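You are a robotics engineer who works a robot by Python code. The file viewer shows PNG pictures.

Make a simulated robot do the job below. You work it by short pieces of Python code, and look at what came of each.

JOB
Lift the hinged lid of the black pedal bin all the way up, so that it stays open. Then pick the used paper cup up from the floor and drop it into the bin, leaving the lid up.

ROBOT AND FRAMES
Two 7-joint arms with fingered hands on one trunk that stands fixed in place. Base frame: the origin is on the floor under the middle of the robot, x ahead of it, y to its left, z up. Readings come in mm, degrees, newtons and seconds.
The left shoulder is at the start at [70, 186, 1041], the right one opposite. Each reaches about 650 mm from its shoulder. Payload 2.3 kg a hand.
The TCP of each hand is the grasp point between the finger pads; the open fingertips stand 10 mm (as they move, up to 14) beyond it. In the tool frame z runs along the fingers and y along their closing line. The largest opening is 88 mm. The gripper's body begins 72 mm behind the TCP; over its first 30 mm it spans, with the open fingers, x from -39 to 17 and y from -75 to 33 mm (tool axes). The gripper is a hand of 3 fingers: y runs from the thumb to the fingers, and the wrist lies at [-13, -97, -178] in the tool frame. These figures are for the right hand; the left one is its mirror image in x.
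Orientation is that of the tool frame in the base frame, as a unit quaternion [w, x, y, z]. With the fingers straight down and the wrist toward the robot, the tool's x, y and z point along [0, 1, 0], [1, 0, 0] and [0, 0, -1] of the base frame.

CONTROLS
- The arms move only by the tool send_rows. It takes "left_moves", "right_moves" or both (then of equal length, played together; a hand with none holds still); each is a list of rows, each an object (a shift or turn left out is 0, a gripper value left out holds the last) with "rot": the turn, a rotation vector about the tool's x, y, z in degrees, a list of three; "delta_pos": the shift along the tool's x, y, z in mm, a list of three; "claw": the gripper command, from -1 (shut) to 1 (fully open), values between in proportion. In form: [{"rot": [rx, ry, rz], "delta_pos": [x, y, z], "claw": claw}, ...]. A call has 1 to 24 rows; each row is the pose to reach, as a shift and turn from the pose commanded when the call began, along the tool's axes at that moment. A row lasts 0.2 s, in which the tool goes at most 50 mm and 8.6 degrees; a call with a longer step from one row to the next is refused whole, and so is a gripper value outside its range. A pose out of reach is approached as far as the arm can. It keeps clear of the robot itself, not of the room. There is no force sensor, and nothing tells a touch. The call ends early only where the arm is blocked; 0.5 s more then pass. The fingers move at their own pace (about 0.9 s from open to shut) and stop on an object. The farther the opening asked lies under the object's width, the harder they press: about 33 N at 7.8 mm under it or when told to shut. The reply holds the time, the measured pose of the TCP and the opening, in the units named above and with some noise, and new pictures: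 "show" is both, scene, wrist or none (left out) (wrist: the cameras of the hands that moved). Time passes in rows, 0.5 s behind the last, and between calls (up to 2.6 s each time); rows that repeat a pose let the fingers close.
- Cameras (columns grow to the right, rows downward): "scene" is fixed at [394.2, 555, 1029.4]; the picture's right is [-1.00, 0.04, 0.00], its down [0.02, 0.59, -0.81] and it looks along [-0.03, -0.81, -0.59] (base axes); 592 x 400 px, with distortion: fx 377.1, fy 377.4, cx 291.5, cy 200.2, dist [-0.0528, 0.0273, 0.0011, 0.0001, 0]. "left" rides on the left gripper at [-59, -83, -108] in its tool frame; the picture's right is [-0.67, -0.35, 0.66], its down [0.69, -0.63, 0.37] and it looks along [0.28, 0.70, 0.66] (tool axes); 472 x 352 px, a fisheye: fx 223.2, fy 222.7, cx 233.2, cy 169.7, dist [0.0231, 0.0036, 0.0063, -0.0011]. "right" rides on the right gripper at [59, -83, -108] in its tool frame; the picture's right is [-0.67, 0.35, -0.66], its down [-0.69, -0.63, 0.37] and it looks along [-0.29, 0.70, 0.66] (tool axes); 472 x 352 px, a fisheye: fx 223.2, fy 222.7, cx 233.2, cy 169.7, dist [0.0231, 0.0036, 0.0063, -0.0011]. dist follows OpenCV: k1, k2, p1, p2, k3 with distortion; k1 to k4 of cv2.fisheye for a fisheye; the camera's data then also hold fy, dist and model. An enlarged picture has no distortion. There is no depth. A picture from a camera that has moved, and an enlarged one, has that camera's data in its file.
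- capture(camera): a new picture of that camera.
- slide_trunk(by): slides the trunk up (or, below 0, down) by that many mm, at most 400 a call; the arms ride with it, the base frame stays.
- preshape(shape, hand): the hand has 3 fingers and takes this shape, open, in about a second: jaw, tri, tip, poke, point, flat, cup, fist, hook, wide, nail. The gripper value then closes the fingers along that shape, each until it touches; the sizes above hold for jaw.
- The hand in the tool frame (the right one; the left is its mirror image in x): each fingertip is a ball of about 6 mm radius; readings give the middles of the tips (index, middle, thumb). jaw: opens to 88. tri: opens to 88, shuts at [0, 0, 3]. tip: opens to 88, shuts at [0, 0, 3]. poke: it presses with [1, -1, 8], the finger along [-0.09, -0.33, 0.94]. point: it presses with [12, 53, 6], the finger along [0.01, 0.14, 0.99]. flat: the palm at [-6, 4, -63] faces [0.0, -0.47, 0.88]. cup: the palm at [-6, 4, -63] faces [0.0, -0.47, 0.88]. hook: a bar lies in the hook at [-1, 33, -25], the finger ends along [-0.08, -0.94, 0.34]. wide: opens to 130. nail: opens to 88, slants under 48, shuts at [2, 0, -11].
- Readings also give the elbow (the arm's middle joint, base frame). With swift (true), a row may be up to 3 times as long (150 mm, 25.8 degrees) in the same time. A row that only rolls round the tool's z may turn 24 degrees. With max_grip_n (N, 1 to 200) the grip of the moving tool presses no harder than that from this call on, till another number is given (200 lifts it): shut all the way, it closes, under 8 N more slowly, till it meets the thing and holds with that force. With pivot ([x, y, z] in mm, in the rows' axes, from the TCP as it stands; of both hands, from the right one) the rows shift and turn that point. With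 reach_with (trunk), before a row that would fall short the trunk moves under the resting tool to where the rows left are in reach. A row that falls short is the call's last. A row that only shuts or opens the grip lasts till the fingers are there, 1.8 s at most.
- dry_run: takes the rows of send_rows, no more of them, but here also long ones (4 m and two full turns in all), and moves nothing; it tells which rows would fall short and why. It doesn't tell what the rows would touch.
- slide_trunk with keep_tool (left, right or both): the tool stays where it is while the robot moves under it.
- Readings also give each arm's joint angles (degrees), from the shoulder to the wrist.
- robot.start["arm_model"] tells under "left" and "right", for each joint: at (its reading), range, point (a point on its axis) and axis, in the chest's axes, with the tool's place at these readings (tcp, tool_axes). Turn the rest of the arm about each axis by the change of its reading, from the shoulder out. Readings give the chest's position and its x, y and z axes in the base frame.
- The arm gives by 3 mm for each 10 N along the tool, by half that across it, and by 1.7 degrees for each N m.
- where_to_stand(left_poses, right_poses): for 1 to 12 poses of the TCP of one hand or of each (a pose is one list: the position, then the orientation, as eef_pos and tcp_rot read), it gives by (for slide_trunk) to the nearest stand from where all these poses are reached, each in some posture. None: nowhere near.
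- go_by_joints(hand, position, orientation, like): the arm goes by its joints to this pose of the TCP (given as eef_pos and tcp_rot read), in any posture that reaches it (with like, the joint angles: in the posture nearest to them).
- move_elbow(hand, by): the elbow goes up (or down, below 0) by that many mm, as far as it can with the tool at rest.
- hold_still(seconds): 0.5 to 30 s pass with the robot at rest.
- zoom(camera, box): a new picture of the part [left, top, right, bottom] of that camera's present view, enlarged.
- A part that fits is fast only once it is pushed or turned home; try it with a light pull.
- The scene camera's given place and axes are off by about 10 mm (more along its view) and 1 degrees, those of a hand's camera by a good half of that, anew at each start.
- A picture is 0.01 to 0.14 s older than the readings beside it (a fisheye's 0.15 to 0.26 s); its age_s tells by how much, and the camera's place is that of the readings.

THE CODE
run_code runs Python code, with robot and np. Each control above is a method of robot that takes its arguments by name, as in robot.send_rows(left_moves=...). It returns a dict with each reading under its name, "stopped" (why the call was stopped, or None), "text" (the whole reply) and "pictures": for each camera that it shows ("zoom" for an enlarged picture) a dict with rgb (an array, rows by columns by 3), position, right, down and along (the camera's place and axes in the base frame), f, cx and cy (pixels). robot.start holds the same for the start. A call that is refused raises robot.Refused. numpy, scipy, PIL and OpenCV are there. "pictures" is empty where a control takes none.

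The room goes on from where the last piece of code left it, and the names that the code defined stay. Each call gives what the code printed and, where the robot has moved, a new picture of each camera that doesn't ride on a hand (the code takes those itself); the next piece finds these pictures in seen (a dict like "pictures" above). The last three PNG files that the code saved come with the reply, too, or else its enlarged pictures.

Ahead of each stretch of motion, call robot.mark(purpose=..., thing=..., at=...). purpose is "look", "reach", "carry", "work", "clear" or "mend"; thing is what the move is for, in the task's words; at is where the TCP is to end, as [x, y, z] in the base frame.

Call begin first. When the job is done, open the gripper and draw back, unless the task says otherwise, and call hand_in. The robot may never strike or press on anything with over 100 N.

Request:
begin()

```text
The code runs in /workdir/runs/start0.
time: 0.0
left_eef_pos: [372.9, 34.1, 731.2]
left_tcp_rot: [-0.002, 0.706, 0.708, 0.0]
left_gripper_width: 87.5
left_shape: jaw
left_fingertips: [[-5.6, 49.0, 3.3], [9.1, 50.1, 3.6], [0.3, -49.9, 1.4]]
left_joint angles: [109.1, -6.6, 32.5, 114.3, 41.8, 54.1, -32.8]
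left_elbow: [287.2, 149.1, 1096.7]
right_eef_pos: [313.2, -245.3, 782.2]
right_tcp_rot: [-0.001, 0.707, 0.707, 0.0]
right_gripper_width: 87.8
right_shape: jaw
right_fingertips: [[5.6, 48.9, 1.8], [-9.9, 49.7, 3.3], [0.4, -50.6, 0.8]]
right_joint angles: [132.9, 19.1, -18.1, 144.4, -21.0, 50.7, -7.2]
right_elbow: [242.3, -268.2, 1172.0]
trunk travel left (down, up): [-599.0, 241.0]
chest position: [4.8, -1.7, 1041.9]
chest axes: [[1.0, 0.0004, -0.0044], [-0.0004, 1.0, 0.0017], [0.0044, -0.0017, 1.0]]
at 0 s; pictures: scene
```

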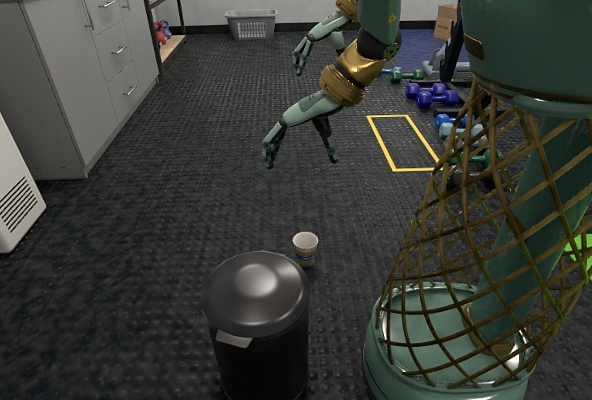

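```python
from PIL import Image
import json
print(robot.start.keys())
print(json.dumps(robot.start['arm_model'],default=str))
print(robot.start['text'] if 'text' in robot.start else '')
P={}
def save(p,name,scale=1):
    im=Image.fromarray(p['rgb'])
    if scale!=1: im=im.resize((int(im.width*scale),int(im.height*scale)),Image.LANCZOS)
    im.save(name)
z=robot.zoom(camera='scene',box=[170,210,350,400])
print(z.keys(), {k:v for k,v in z['pictures']['zoom'].items() if k!='rgb'})
P['z0']=z['pictures']['zoom']; save(P['z0'],'z0.png')
for c in ['left','right']:
    r=robot.capture(camera=c); P[c+'0']=r['pictures'][c]; save(P[c+'0'],c+'0.png',2)
    print({k:v for k,v in P[c+'0'].items() if k!='rgb'})
```

```text
dict_keys(['stopped', 'text', 'time', 'left_eef_pos', 'left_tcp_rot', 'left_gripper_width', 'left_shape', 'left_fingertips', 'left_joint angles', 'left_elbow', 'right_eef_pos', 'right_tcp_rot', 'right_gripper_width', 'right_shape', 'right_fingertips', 'right_joint angles', 'right_elbow', 'trunk travel left (down, up)', 'chest position', 'chest axes', 'pictures', 'arm_model'])
{"left": {"at": [109.09, -6.56, 32.46, 114.29, 41.83, 54.07, -32.78], "range": [[-66.0, 170.0], [-23.0, 147.0], [-147.0, 147.0], [2.0, 144.0], [-164.0, 164.0], [-115.0, 115.0], [-172.0, 172.0]], "point": [[65.4, 134.0, -0.2], [65.4, 187.7, -0.3], [129.7, 179.9, 22.3], [284.9, 149.4, 56.2], [294.3, 112.1, -4.0], [267.9, 48.9, -130.2], [301.4, 48.8, -173.8]], "axis": [[0.0, -1.0, 0.0017], [-0.3312, 0.0016, 0.9436], [-0.9374, 0.1137, -0.3292], [0.2688, 0.8374, -0.4759], [0.1836, 0.4405, 0.8788], [0.4303, -0.8398, 0.3311], [-0.6079, 0.0015, 0.794]], "slides": [false, false, false, false, false, false, false], "tcp": [366.2, 35.8, -307.2], "tool_axes": [[-0.0005, 1.0, -0.0023], [1.0, 0.0005, 0.0077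], [0.0077, -0.0023, -1.0]]}, "right": {"at": [132.91, 19.11, -18.05, 144.42, -20.96, 50.75, -7.17], "range": [[-66.0, 170.0], [-23.0, 147.0], [-147.0, 147.0], [2.0, 144.0], [-164.0, 164.0], [-115.0, 115.0], [-172.0, 172.0]], "point": [[65.4, -130.4, 0.2], [65.4, -184.2, 0.3], [112.7, -206.6, 44.7], [236.3, -265.6, 130.8], [241.1, -269.1, 59.6], [208.8, -255.6, -79.6], [242.3, -255.7, -123.3]], "axis": [[0.0, -1.0, 0.0017], [0.684, -0.0012, -0.7294], [0.6892, -0.3263, 0.6469], [0.439, 0.8983, -0.0147], [-0.2252, 0.0942, -0.9697], [-0.0989, -0.9924, -0.0735], [0.6081, -0.0019, -0.7939]], "slides": [false, false, false, false, false, false, false], "tcp": [307.1, -243.3, -256.7], "tool_axes": [[-0.0002, 1.0, -0.0025], [1.0, 0.0002, 0.0079], [0.0079, -0.0025, -1.0]]}}
time: 0.0
left_eef_pos: [372.9, 34.1, 731.2]
left_tcp_rot: [-0.002, 0.706, 0.708, 0.0]
left_gripper_width: 87.5
left_shape: jaw
left_fingertips: [[-5.6, 49.0, 3.3], [9.1, 50.1, 3.6], [0.3, -49.9, 1.4]]
left_joint angles: [109.1, -6.6, 32.5, 114.3, 41.8, 54.1, -32.8]
left_elbow: [287.2, 149.1, 1096.7]
right_eef_pos: [313.2, -245.3, 782.2]
right_tcp_rot: [-0.001, 0.707, 0.707, 0.0]
right_gripper_width: 87.8
right_shape: jaw
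right_fingertips: [[5.6, 48.9, 1.8], [-9.9, 49.7, 3.3], [0.4, -50.6, 0.8]]
right_joint angles: [132.9, 19.1, -18.1, 144.4, -21.0, 50.7, -7.2]
right_elbow: [242.3, -268.2, 1172.0]
trunk travel left (down, up): [-599.0, 241.0]
chest position: [4.8, -1.7, 1041.9]
chest axes: [[1.0, 0.0004, -0.0044], [-0.0004, 1.0, 0.0017], [0.0044, -0.0017, 1.0]]
dict_keys(['stopped', 'text', '2.07 times; it has an f, cx and cy of its own', 'pictures']) {'position': array([ 394.2,  555. , 1029.4]), 'right': array([-0.9993,  0.0376,  0.    ]), 'down': array([ 0.0221,  0.5875, -0.8089]), 'along': array([-0.0304, -0.8083, -0.5879]), 'f': 780.3, 'cx': 362.3, 'cy': -20.4, 'age_s': 0.039}
{'position': array([289. , -23.9, 841.2]), 'right': array([-0.35  , -0.6688, -0.6559]), 'down': array([-0.6298,  0.6863, -0.3637]), 'along': array([ 0.6935,  0.2858, -0.6614]), 'f': 223.2, 'cx': 233.2, 'cy': 169.7, 'fy': 222.7, 'dist': array([ 0.0231,  0.0036,  0.0063, -0.0011]), 'model': 'fisheye', 'age_s': 0.202}
{'position': array([ 230.6, -187.1,  888.6]), 'right': array([ 0.3492, -0.6706,  0.6545]), 'down': array([-0.6298, -0.6852, -0.3659]), 'along': array([ 0.6938, -0.2844, -0.6617]), 'f': 223.2, 'cx': 233.2, 'cy': 169.7, 'fy': 222.7, 'dist': array([ 0.0231,  0.0036,  0.0063, -0.0011]), 'model': 'fisheye', 'age_s': 0.191}
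at 0 s; pictures: z0.png, left0.png, right0.png
```

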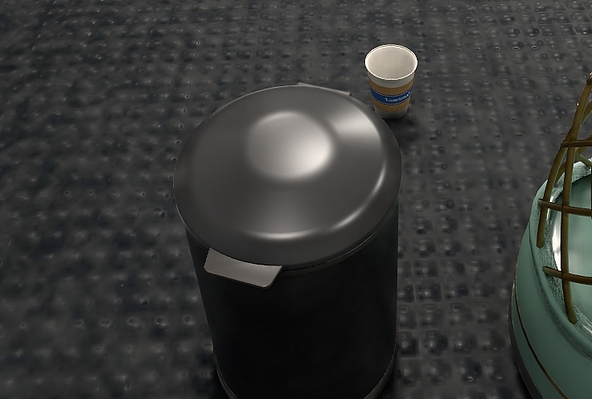

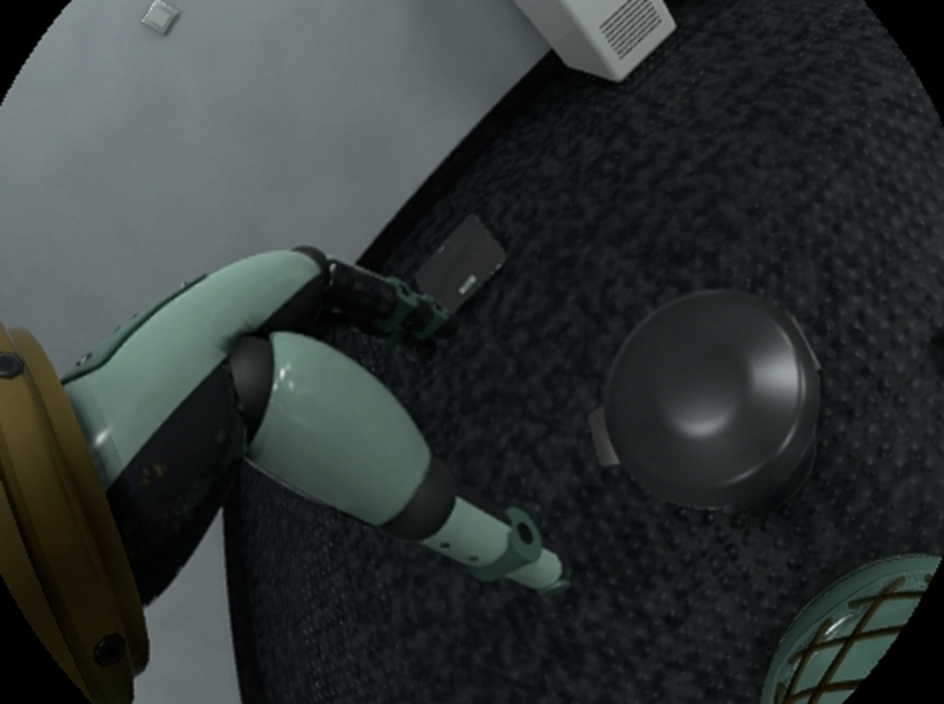

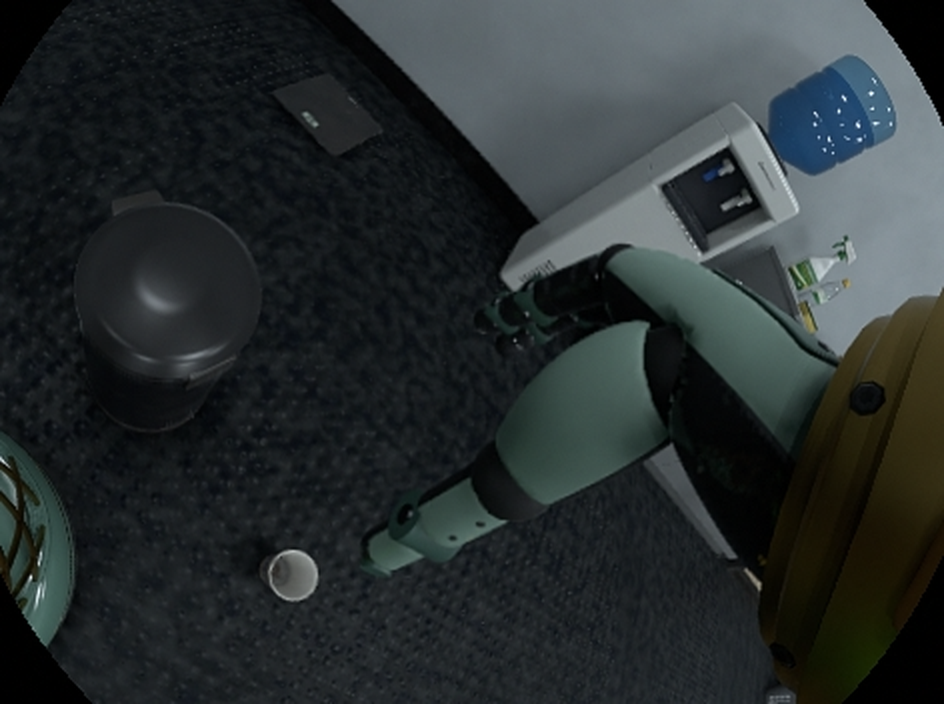

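```python
import cv2
def zoom(cam,box,name):
    z=robot.zoom(camera=cam,box=box)['pictures']['zoom']; P[name]=z
    print(name,{k:v for k,v in z.items() if k!='rgb'}, z['rgb'].shape)
    return z
def bright(p,name,g=0.6,scale=2):
    a=(p['rgb']/255.)**g*255
    im=Image.fromarray(a.astype(np.uint8)); im=im.resize((int(im.width*scale),int(im.height*scale)),Image.BICUBIC); im.save(name)
bright(zoom('scene',[190,235,325,360],'zs1'),'zs1.png')
bright(zoom('left',[280,130,425,270],'zl1'),'zl1.png')
bright(zoom('right',[20,85,150,225],'zr1'),'zr1.png')
```

```text
zs1 {'position': array([ 394.2,  555. , 1029.4]), 'right': array([-0.9993,  0.0376,  0.    ]), 'down': array([ 0.0221,  0.5875, -0.8089]), 'along': array([-0.0304, -0.8083, -0.5879]), 'f': 1189.2, 'cx': 404.5, 'cy': -109.8, 'age_s': 0.039} (399, 592, 3)
zl1 {'position': array([289. , -23.9, 841.2]), 'right': array([-0.35  , -0.6688, -0.6559]), 'down': array([-0.6298,  0.6863, -0.3637]), 'along': array([ 0.6935,  0.2858, -0.6614]), 'f': 467.2, 'cx': -100.1, 'cy': 141.0, 'age_s': 0.202} (472, 472, 3)
zr1 {'position': array([ 230.6, -187.1,  888.6]), 'right': array([ 0.3492, -0.6706,  0.6545]), 'down': array([-0.6298, -0.6852, -0.3659]), 'along': array([ 0.6938, -0.2844, -0.6617]), 'f': 451.1, 'cx': 647.8, 'cy': 283.8, 'age_s': 0.191} (472, 472, 3)
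at 0 s; pictures: zs1.png, zl1.png, zr1.png
```

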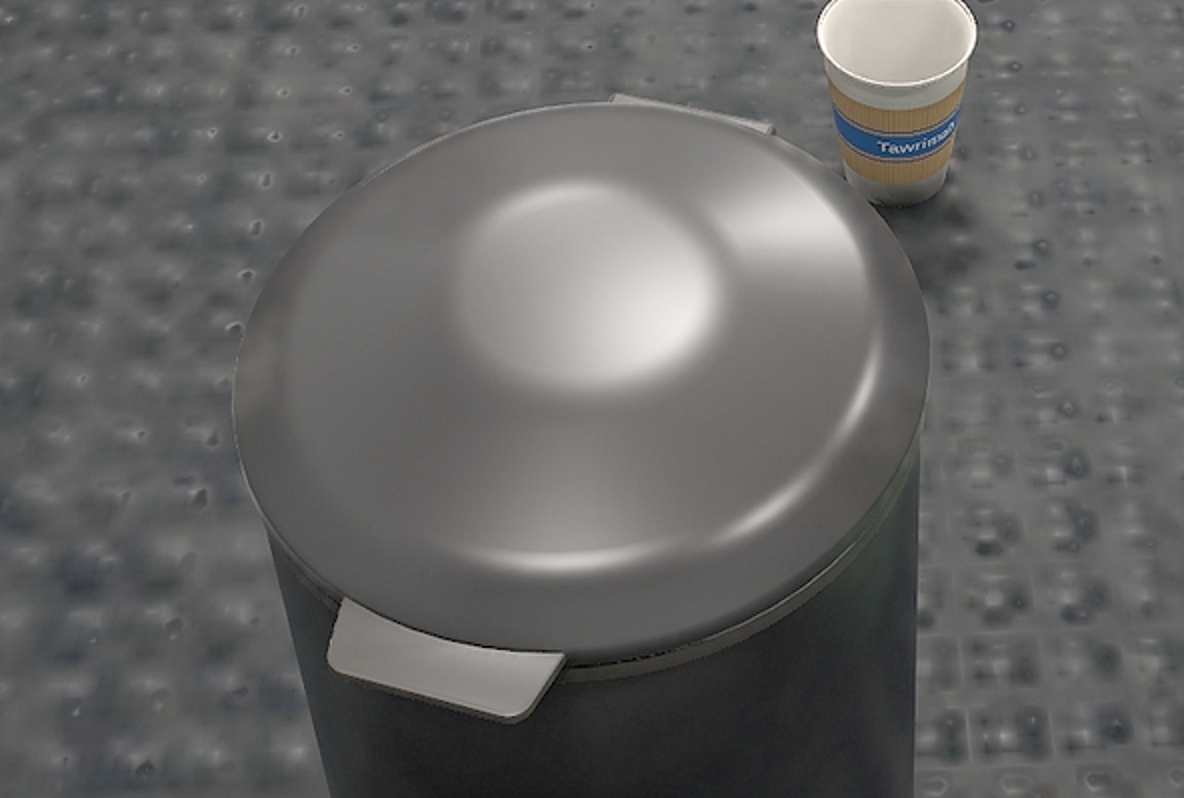

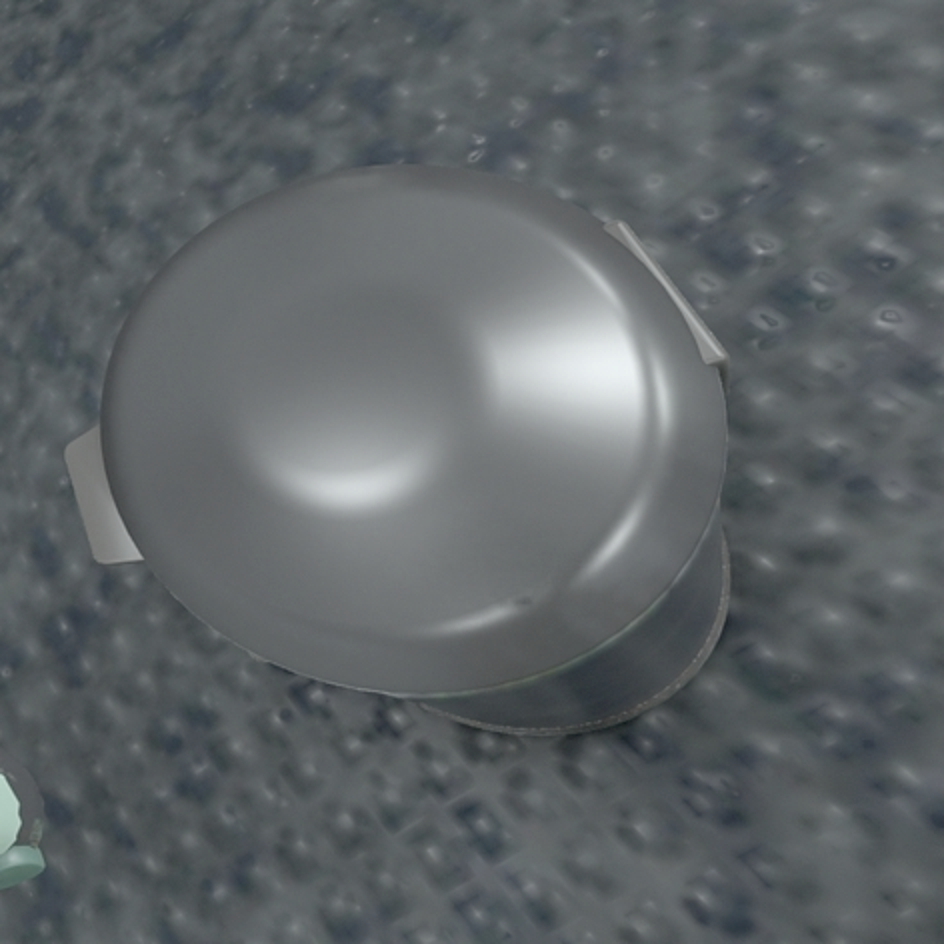

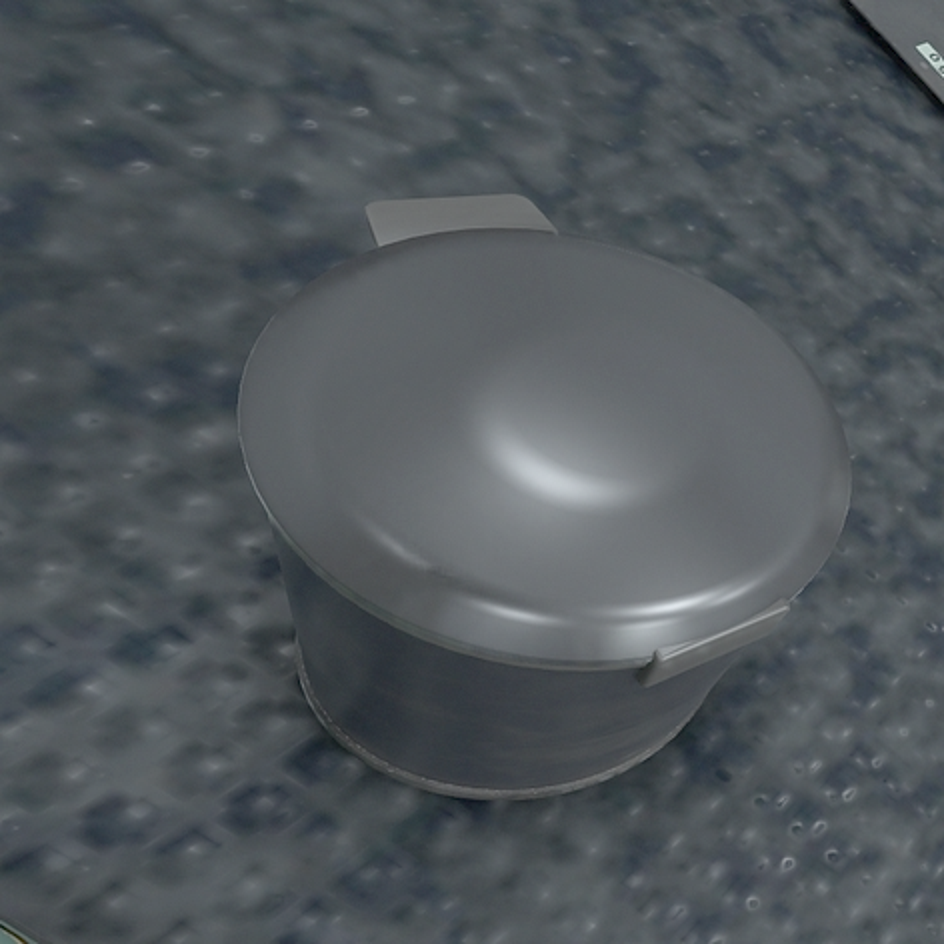

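```python
def ray(p,u,v):
    if p.get('model')=='fisheye':
        K=np.array([[p['f'],0,p['cx']],[0,p['fy'],p['cy']],[0,0,1]])
        x,y=cv2.fisheye.undistortPoints(np.array([[[u,v]]],float),K,np.array(p['dist'],float))[0,0]
    elif 'dist' in p:
        K=np.array([[p['f'],0,p['cx']],[0,p['fy'],p['cy']],[0,0,1]])
        x,y=cv2.undistortPoints(np.array([[[u,v]]],float),K,np.array(p['dist'],float))[0,0]
    else:
        x=(u-p['cx'])/p['f']; y=(v-p['cy'])/p['f']
    d=np.array(p['along'])+x*np.array(p['right'])+y*np.array(p['down'])
    return np.array(p['position'],float), d/np.linalg.norm(d)
def proj(p,X):
    X=np.atleast_2d(np.array(X,float))-p['position']
    c=np.stack([X@p['right'],X@p['down'],X@p['along']],1)
    K=np.array([[p['f'],0,p['cx']],[0,p.get('fy',p['f']),p['cy']],[0,0,1]])
    if p.get('model')=='fisheye':
        r=np.hypot(c[:,0],c[:,1]); th=np.arctan2(r,c[:,2]); k=p['dist']
        td=th*(1+k[0]*th**2+k[1]*th**4+k[2]*th**6+k[3]*th**8)
        return np.stack([K[0,0]*td*c[:,0]/r+K[0,2],K[1,1]*td*c[:,1]/r+K[1,2]],1)
    d=np.array(p['dist'],float) if 'dist' in p else np.zeros(5)
    return cv2.projectPoints(c,np.zeros(3),np.zeros(3),K,d)[0][:,0]
def tri(rs):
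    A=np.zeros((3,3));b=np.zeros(3)
    for o,d in rs:
        M=np.eye(3)-np.outer(d,d);A+=M;b+=M@o
    X=np.linalg.solve(A,b)
    return X.round(1),[round(float(np.linalg.norm(np.cross(X-o,d))),1) for o,d in rs]
def onz(r,z):
    o,d=r; return (o+d*(z-o[2])/d[2]).round(1)
def R2(n,u,v,s=2): return ray(P[n],(u+.5)/s-.5,(v+.5)/s-.5)
pts={'tab root +x':[(343,598),(100,426),(557,233)],
'tab root -x':[(564,654),(143,560),(378,246)],
'tab out +x':[(324,668),(63,447),(522,193)],
'tab out -x':[(520,721),(97,564),(363,202)],
'hinge +x':[(615,95),(620,222),(788,603)],
'hinge -x':[(773,127),(725,358),(657,655)]}
for k,v in pts.items():
    rs=[R2(n,*uv) for n,uv in zip(['zs1','zl1','zr1'],v)]
    print(k,tri(rs), tri(rs[1:]))
bright(zoom('scene',[285,225,330,275],'zs2'),'zs2.png',0.8)
bright(zoom('right',[120,262,170,312],'zr2'),'zr2.png',0.7)
```

```text
tab root +x (array([539.8,  71.2, 357.8]), [12.1, 3.5, 9.9]) (array([536.7,  64.3, 375. ]), [3.8, 3.8])
tab root -x (array([467.7,  96. , 359.1]), [13.3, 3.7, 11.0]) (array([466. ,  86.9, 379.4]), [4.0, 4.0])
tab out +x (array([543.8,  96.2, 357.8]), [13.2, 4.6, 10.2]) (array([538.3,  86.5, 379.9]), [3.4, 3.4])
tab out -x (array([480.8, 118. , 357.6]), [13.7, 4.1, 11.0]) (array([478.1, 107.4, 379.4]), [3.9, 3.9])
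hinge +x (array([ 455.4, -154. ,  367.7]), [11.4, 4.5, 10.0]) (array([ 452.5, -154.2,  388.7]), [4.1, 4.1])
hinge -x (array([ 392.9, -131.9,  368.2]), [11.8, 5.0, 10.1]) (array([ 392. , -132.8,  391.8]), [3.7, 3.7])
zs2 {'position': array([ 394.2,  555. , 1029.4]), 'right': array([-0.9993,  0.0376,  0.    ]), 'down': array([ 0.0221,  0.5875, -0.8089]), 'along': array([-0.0304, -0.8083, -0.5879]), 'f': 3006.3, 'cx': 168.0, 'cy': -197.9, 'age_s': 0.039} (399, 592, 3)
zr2 {'position': array([ 230.6, -187.1,  888.6]), 'right': array([ 0.3492, -0.6706,  0.6545]), 'down': array([-0.6298, -0.6852, -0.3659]), 'along': array([ 0.6938, -0.2844, -0.6617]), 'f': 1315.0, 'cx': 860.3, 'cy': -591.7, 'age_s': 0.191} (472, 472, 3)
at 0 s; pictures: zs2.png, zr2.png
```

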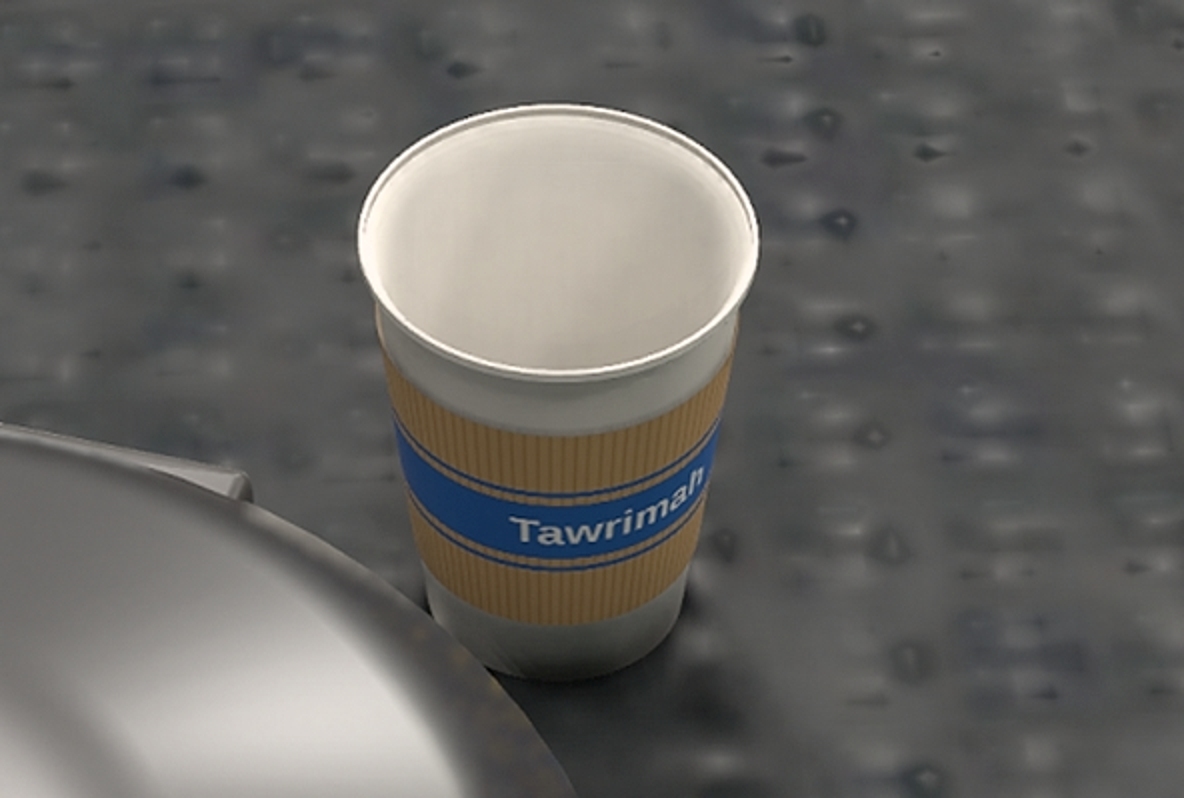

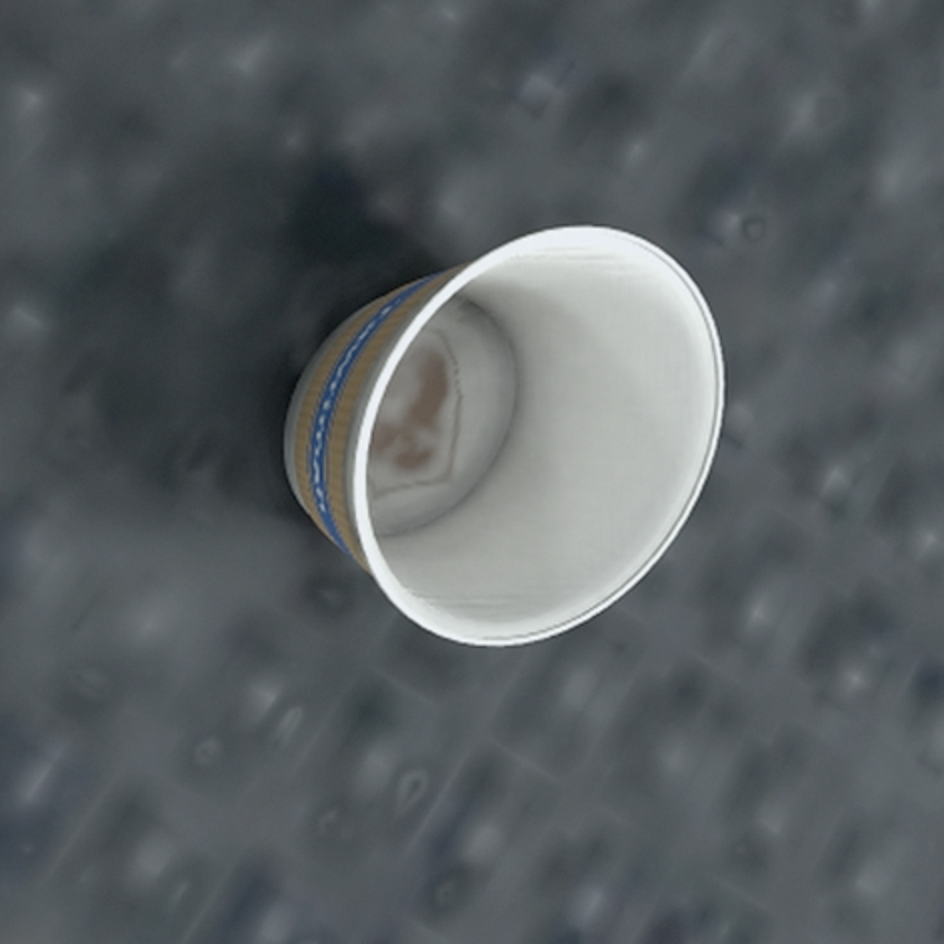

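```python
bright(zoom('scene',[250,110,350,180],'zs3'),'zs3.png',0.7)
bright(zoom('scene',[280,20,360,85],'zs4'),'zs4.png',0.7)
bright(zoom('scene',[0,150,130,280],'zs5'),'zs5.png',0.7)
from scipy.spatial.transform import Rotation as Rot
def q2R(q): return Rot.from_quat([q[1],q[2],q[3],q[0]]).as_matrix()
def R2q(R):
    q=Rot.from_matrix(R).as_quat(); return [float(q[3]),float(q[0]),float(q[1]),float(q[2])]
S=robot.start
for h,n in [('left','zs3'),('right','zs4')]:
    T=np.array(S[h+'_fingertips'])@q2R(S[h+'_tcp_rot']).T+S[h+'_eef_pos']
    print(T.round(1),(proj(P[n],T)*2+.5).round(0))
```

```text
zs3 {'position': array([ 394.2,  555. , 1029.4]), 'right': array([-0.9993,  0.0376,  0.    ]), 'down': array([ 0.0221,  0.5875, -0.8089]), 'along': array([-0.0304, -0.8083, -0.5879]), 'f': 2135.5, 'cx': 247.5, 'cy': 513.0, 'age_s': 0.039} (399, 592, 3)
zs4 {'position': array([ 394.2,  555. , 1029.4]), 'right': array([-0.9993,  0.0376,  0.    ]), 'down': array([ 0.0221,  0.5875, -0.8089]), 'along': array([-0.0304, -0.8083, -0.5879]), 'f': 2251.9, 'cx': 123.5, 'cy': 1090.6, 'age_s': 0.039} (399, 592, 3)
zs5 {'position': array([ 394.2,  555. , 1029.4]), 'right': array([-0.9993,  0.0376,  0.    ]), 'down': array([ 0.0221,  0.5875, -0.8089]), 'along': array([-0.0304, -0.8083, -0.5879]), 'f': 1131.7, 'cx': 935.0, 'cy': 154.9, 'age_s': 0.039} (399, 592, 3)
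[[421.9  28.6 727.7]
 [423.   43.4 727.5]
 [323.   34.3 729.9]] [[159. 568.]
 [148. 623.]
 [863. 561.]]
[[ 362.1 -239.7  780.3]
 [ 362.9 -255.2  778.8]
 [ 262.6 -244.9  781.5]] [[260. 664.]
 [252. 645.]
 [821. 642.]]
at 0 s; pictures: zs3.png, zs4.png, zs5.png
```

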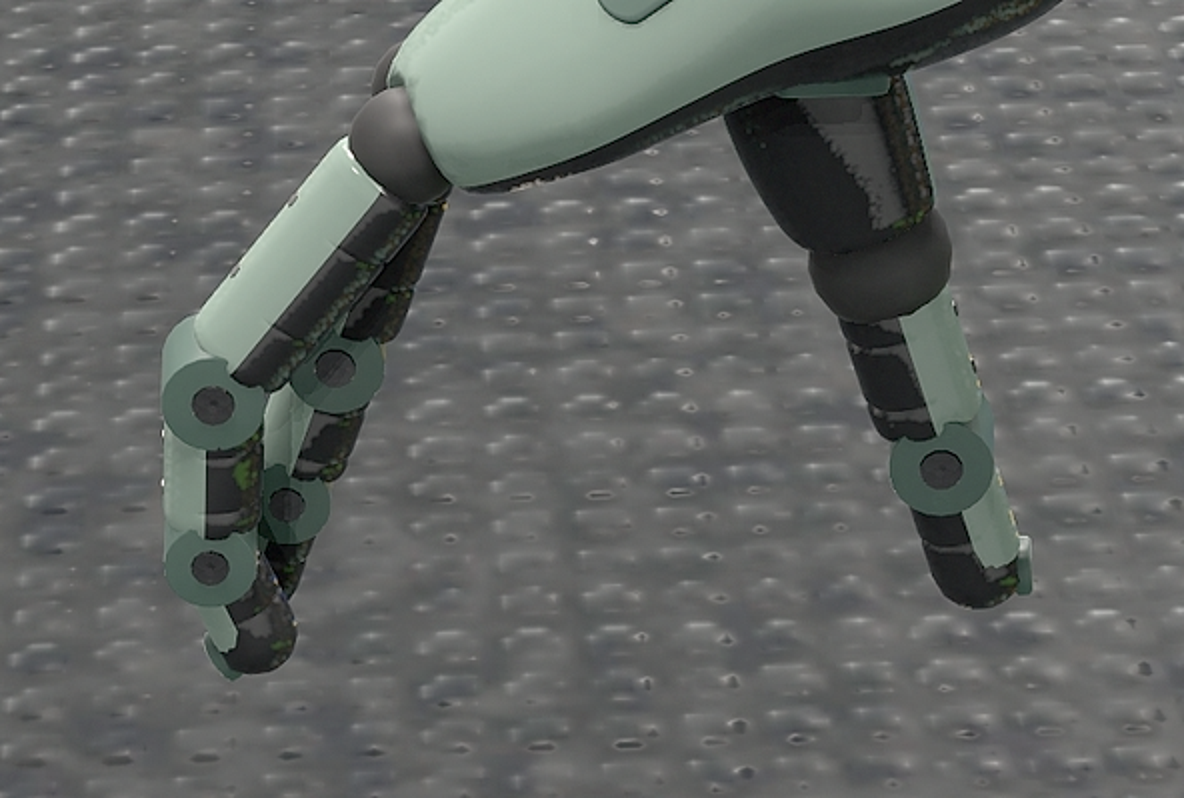

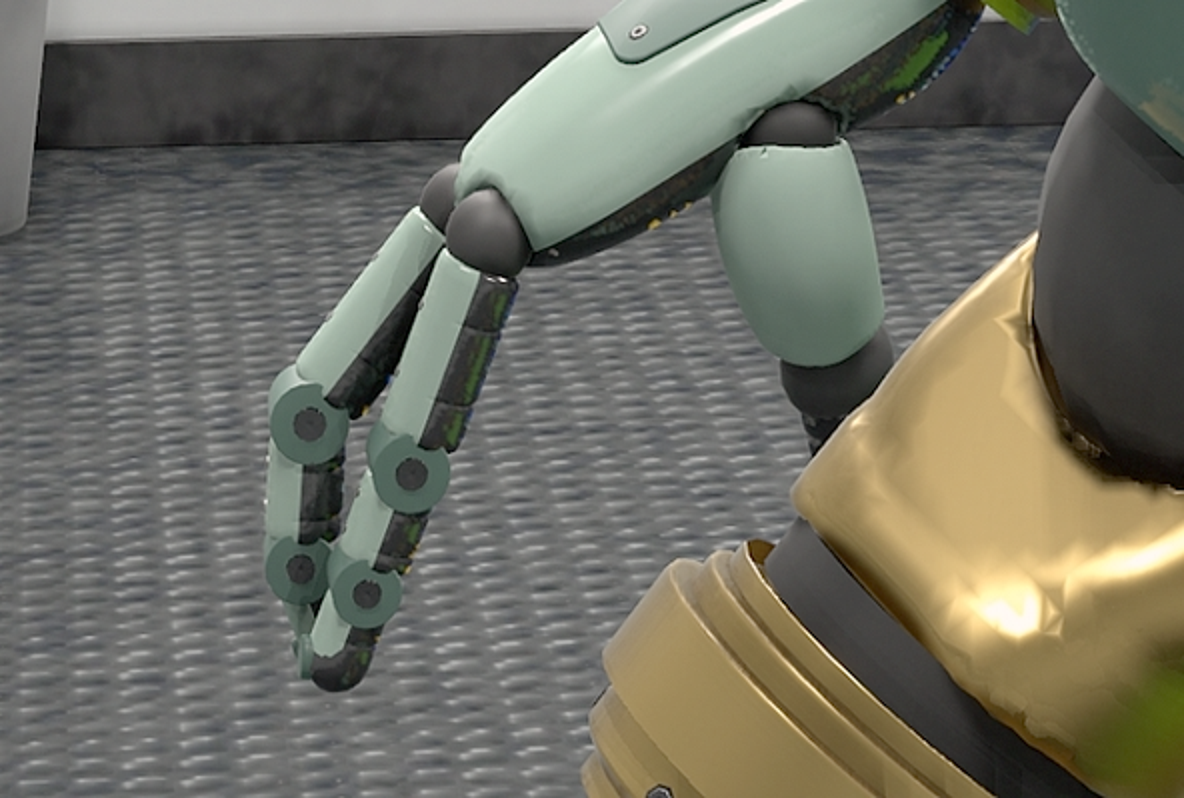

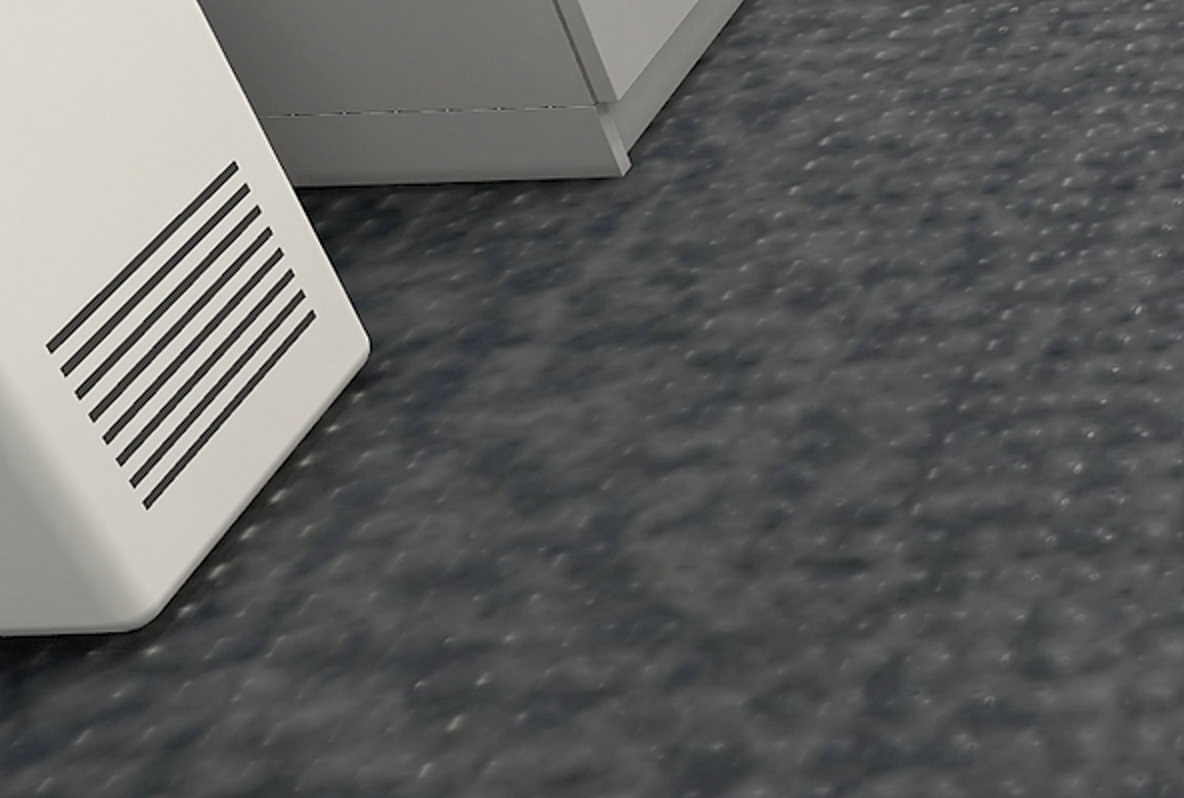

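```python
bright(zoom('left',[270,0,350,55],'zl3'),'zl3.png',0.8)
bright(zoom('left',[195,100,265,175],'zl4'),'zl4.png',0.5)
bright(zoom('right',[130,25,200,90],'zr4'),'zr4.png',0.5)
```

```text
zl3 {'position': array([289. , -23.9, 841.2]), 'right': array([-0.35  , -0.6688, -0.6559]), 'down': array([-0.6298,  0.6863, -0.3637]), 'along': array([ 0.6935,  0.2858, -0.6614]), 'f': 881.3, 'cx': -160.4, 'cy': 946.0, 'age_s': 0.202} (472, 472, 3)
zl4 {'position': array([289. , -23.9, 841.2]), 'right': array([-0.35  , -0.6688, -0.6559]), 'down': array([-0.6298,  0.6863, -0.3637]), 'along': array([ 0.6935,  0.2858, -0.6614]), 'f': 1349.0, 'cx': 256.4, 'cy': 439.1, 'age_s': 0.202} (472, 472, 3)
zr4 {'position': array([ 230.6, -187.1,  888.6]), 'right': array([ 0.3492, -0.6706,  0.6545]), 'down': array([-0.6298, -0.6852, -0.3659]), 'along': array([ 0.6938, -0.2844, -0.6617]), 'f': 1079.2, 'cx': 632.3, 'cy': 876.8, 'age_s': 0.191} (472, 472, 3)
at 0 s; pictures: zl3.png, zl4.png, zr4.png
```

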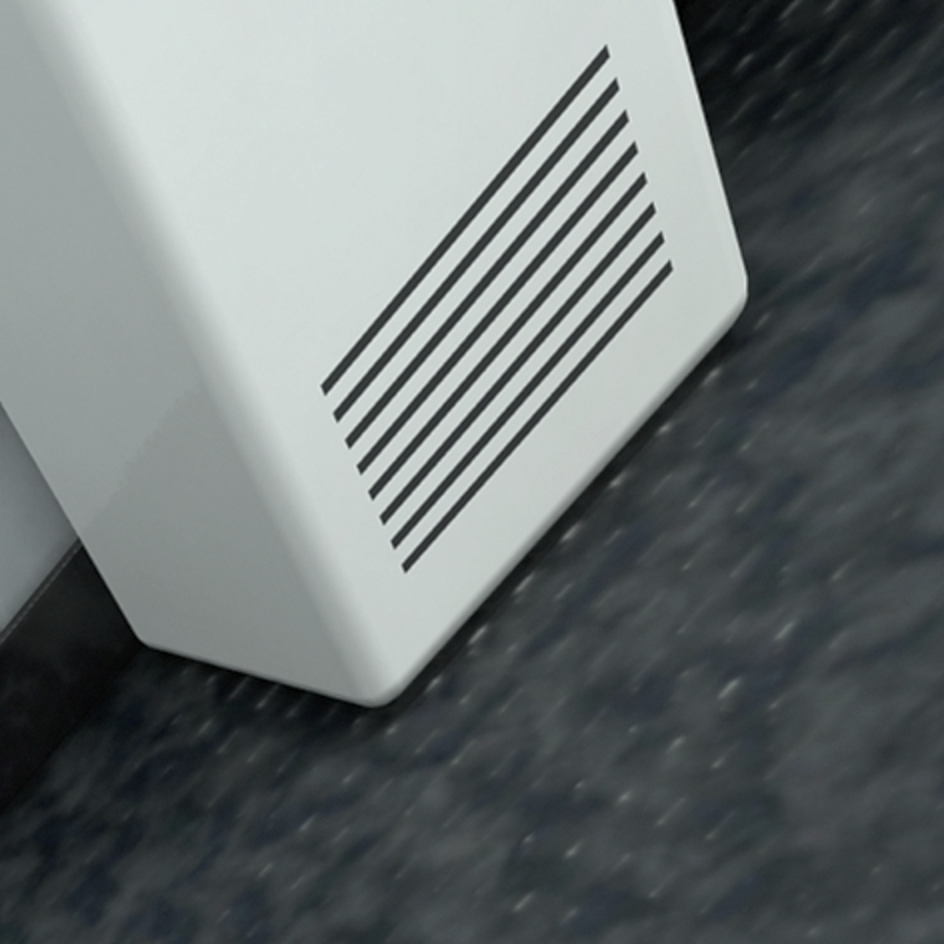

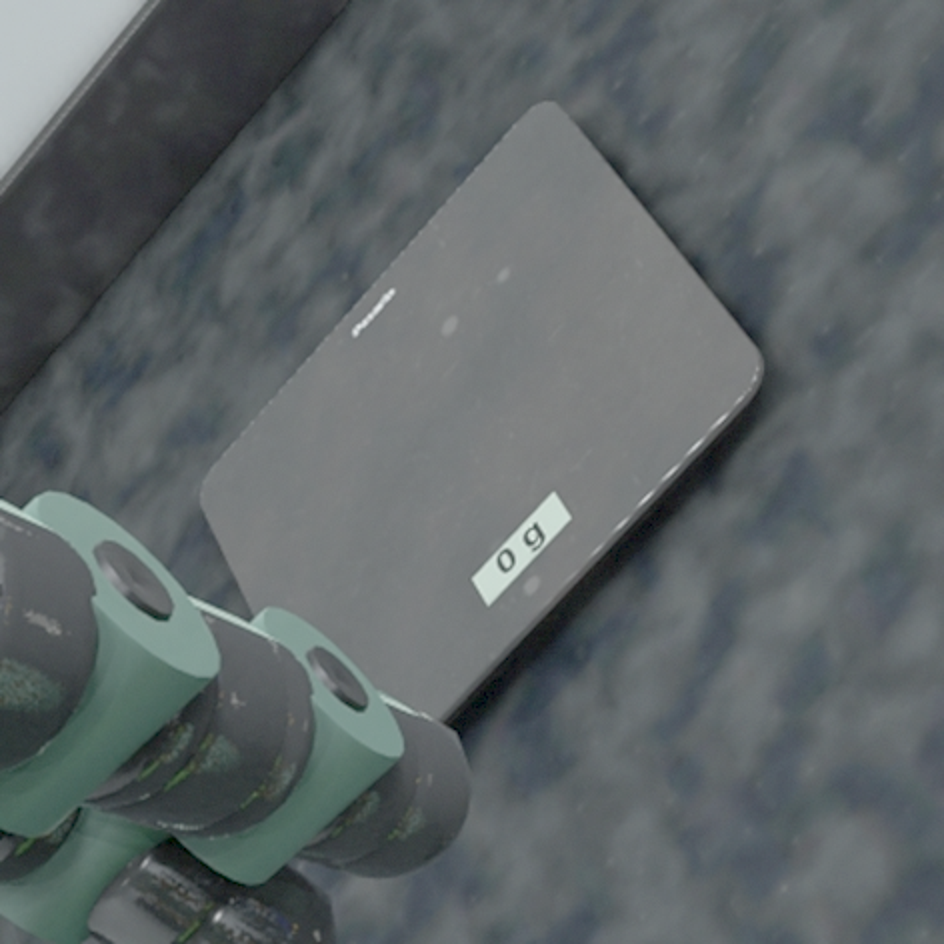

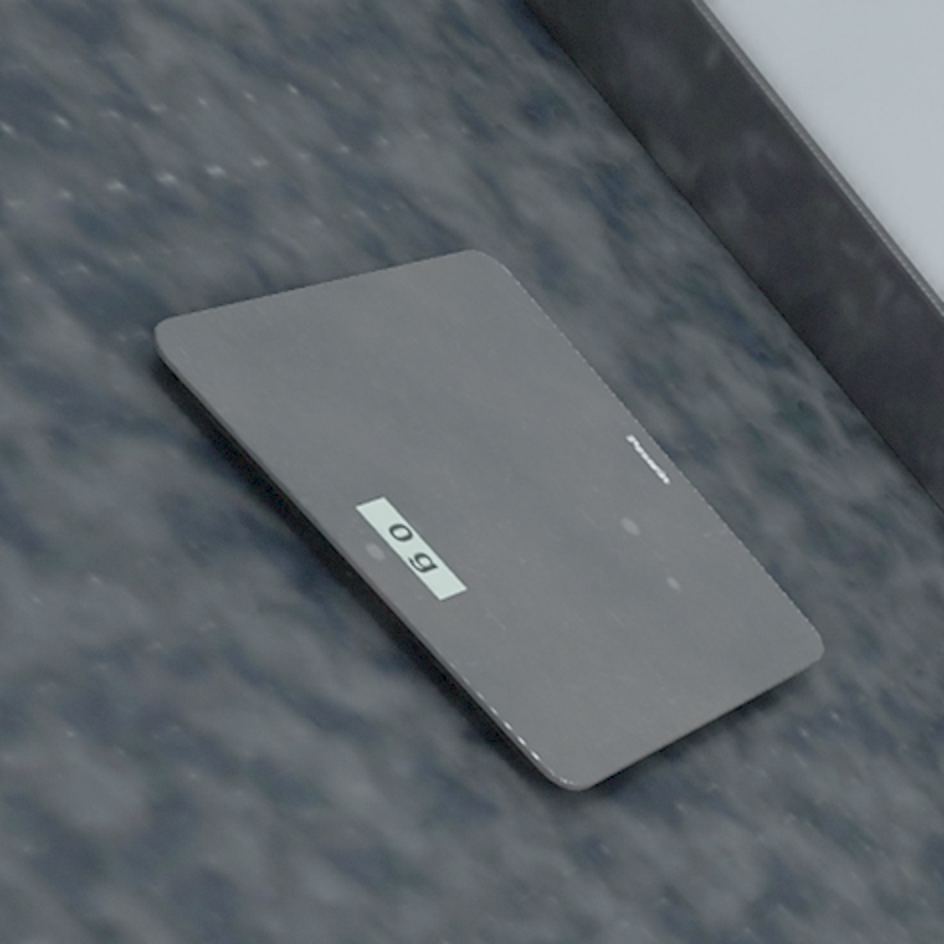

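```python
bright(zoom('right',[230,115,300,185],'zr5'),'zr5.png',0.6)
bright(zoom('right',[170,245,230,305],'zr6'),'zr6.png',0.6)
bright(zoom('left',[235,245,295,305],'zl6'),'zl6.png',0.6)
for h,n in [('right','zr5'),('right','zr6'),('left','zl6'),('left','zl4')]:
    T=np.array(S[h+'_fingertips'])@q2R(S[h+'_tcp_rot']).T+S[h+'_eef_pos']
    print(n,(proj(P[n],T)*2+.5).round(0))
```

```text
zr5 {'position': array([ 230.6, -187.1,  888.6]), 'right': array([ 0.3492, -0.6706,  0.6545]), 'down': array([-0.6298, -0.6852, -0.3659]), 'along': array([ 0.6938, -0.2844, -0.6617]), 'f': 1437.1, 'cx': 20.9, 'cy': 370.5, 'age_s': 0.191} (472, 472, 3)
zr6 {'position': array([ 230.6, -187.1,  888.6]), 'right': array([ 0.3492, -0.6706,  0.6545]), 'down': array([-0.6298, -0.6852, -0.3659]), 'along': array([ 0.6938, -0.2844, -0.6617]), 'f': 1321.3, 'cx': 463.2, 'cy': -463.2, 'age_s': 0.191} (472, 472, 3)
zl6 {'position': array([289. , -23.9, 841.2]), 'right': array([-0.35  , -0.6688, -0.6559]), 'down': array([-0.6298,  0.6863, -0.3637]), 'along': array([ 0.6935,  0.2858, -0.6614]), 'f': 1325.5, 'cx': 16.6, 'cy': -464.7, 'age_s': 0.202} (472, 472, 3)
zr5 [[ 209.  626.]
 [ 355.  796.]
 [-487. 2281.]]
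zr6 [[ 1080. -1032.]
 [ 1215.  -875.]
 [  440.   489.]]
zl6 [[  -72. -1022.]
 [ -211.  -884.]
 [  550.   445.]]
zl4 [[ 406.  784.]
 [ 264.  924.]
 [1039. 2277.]]
at 0 s; pictures: zr5.png, zr6.png, zl6.png
```

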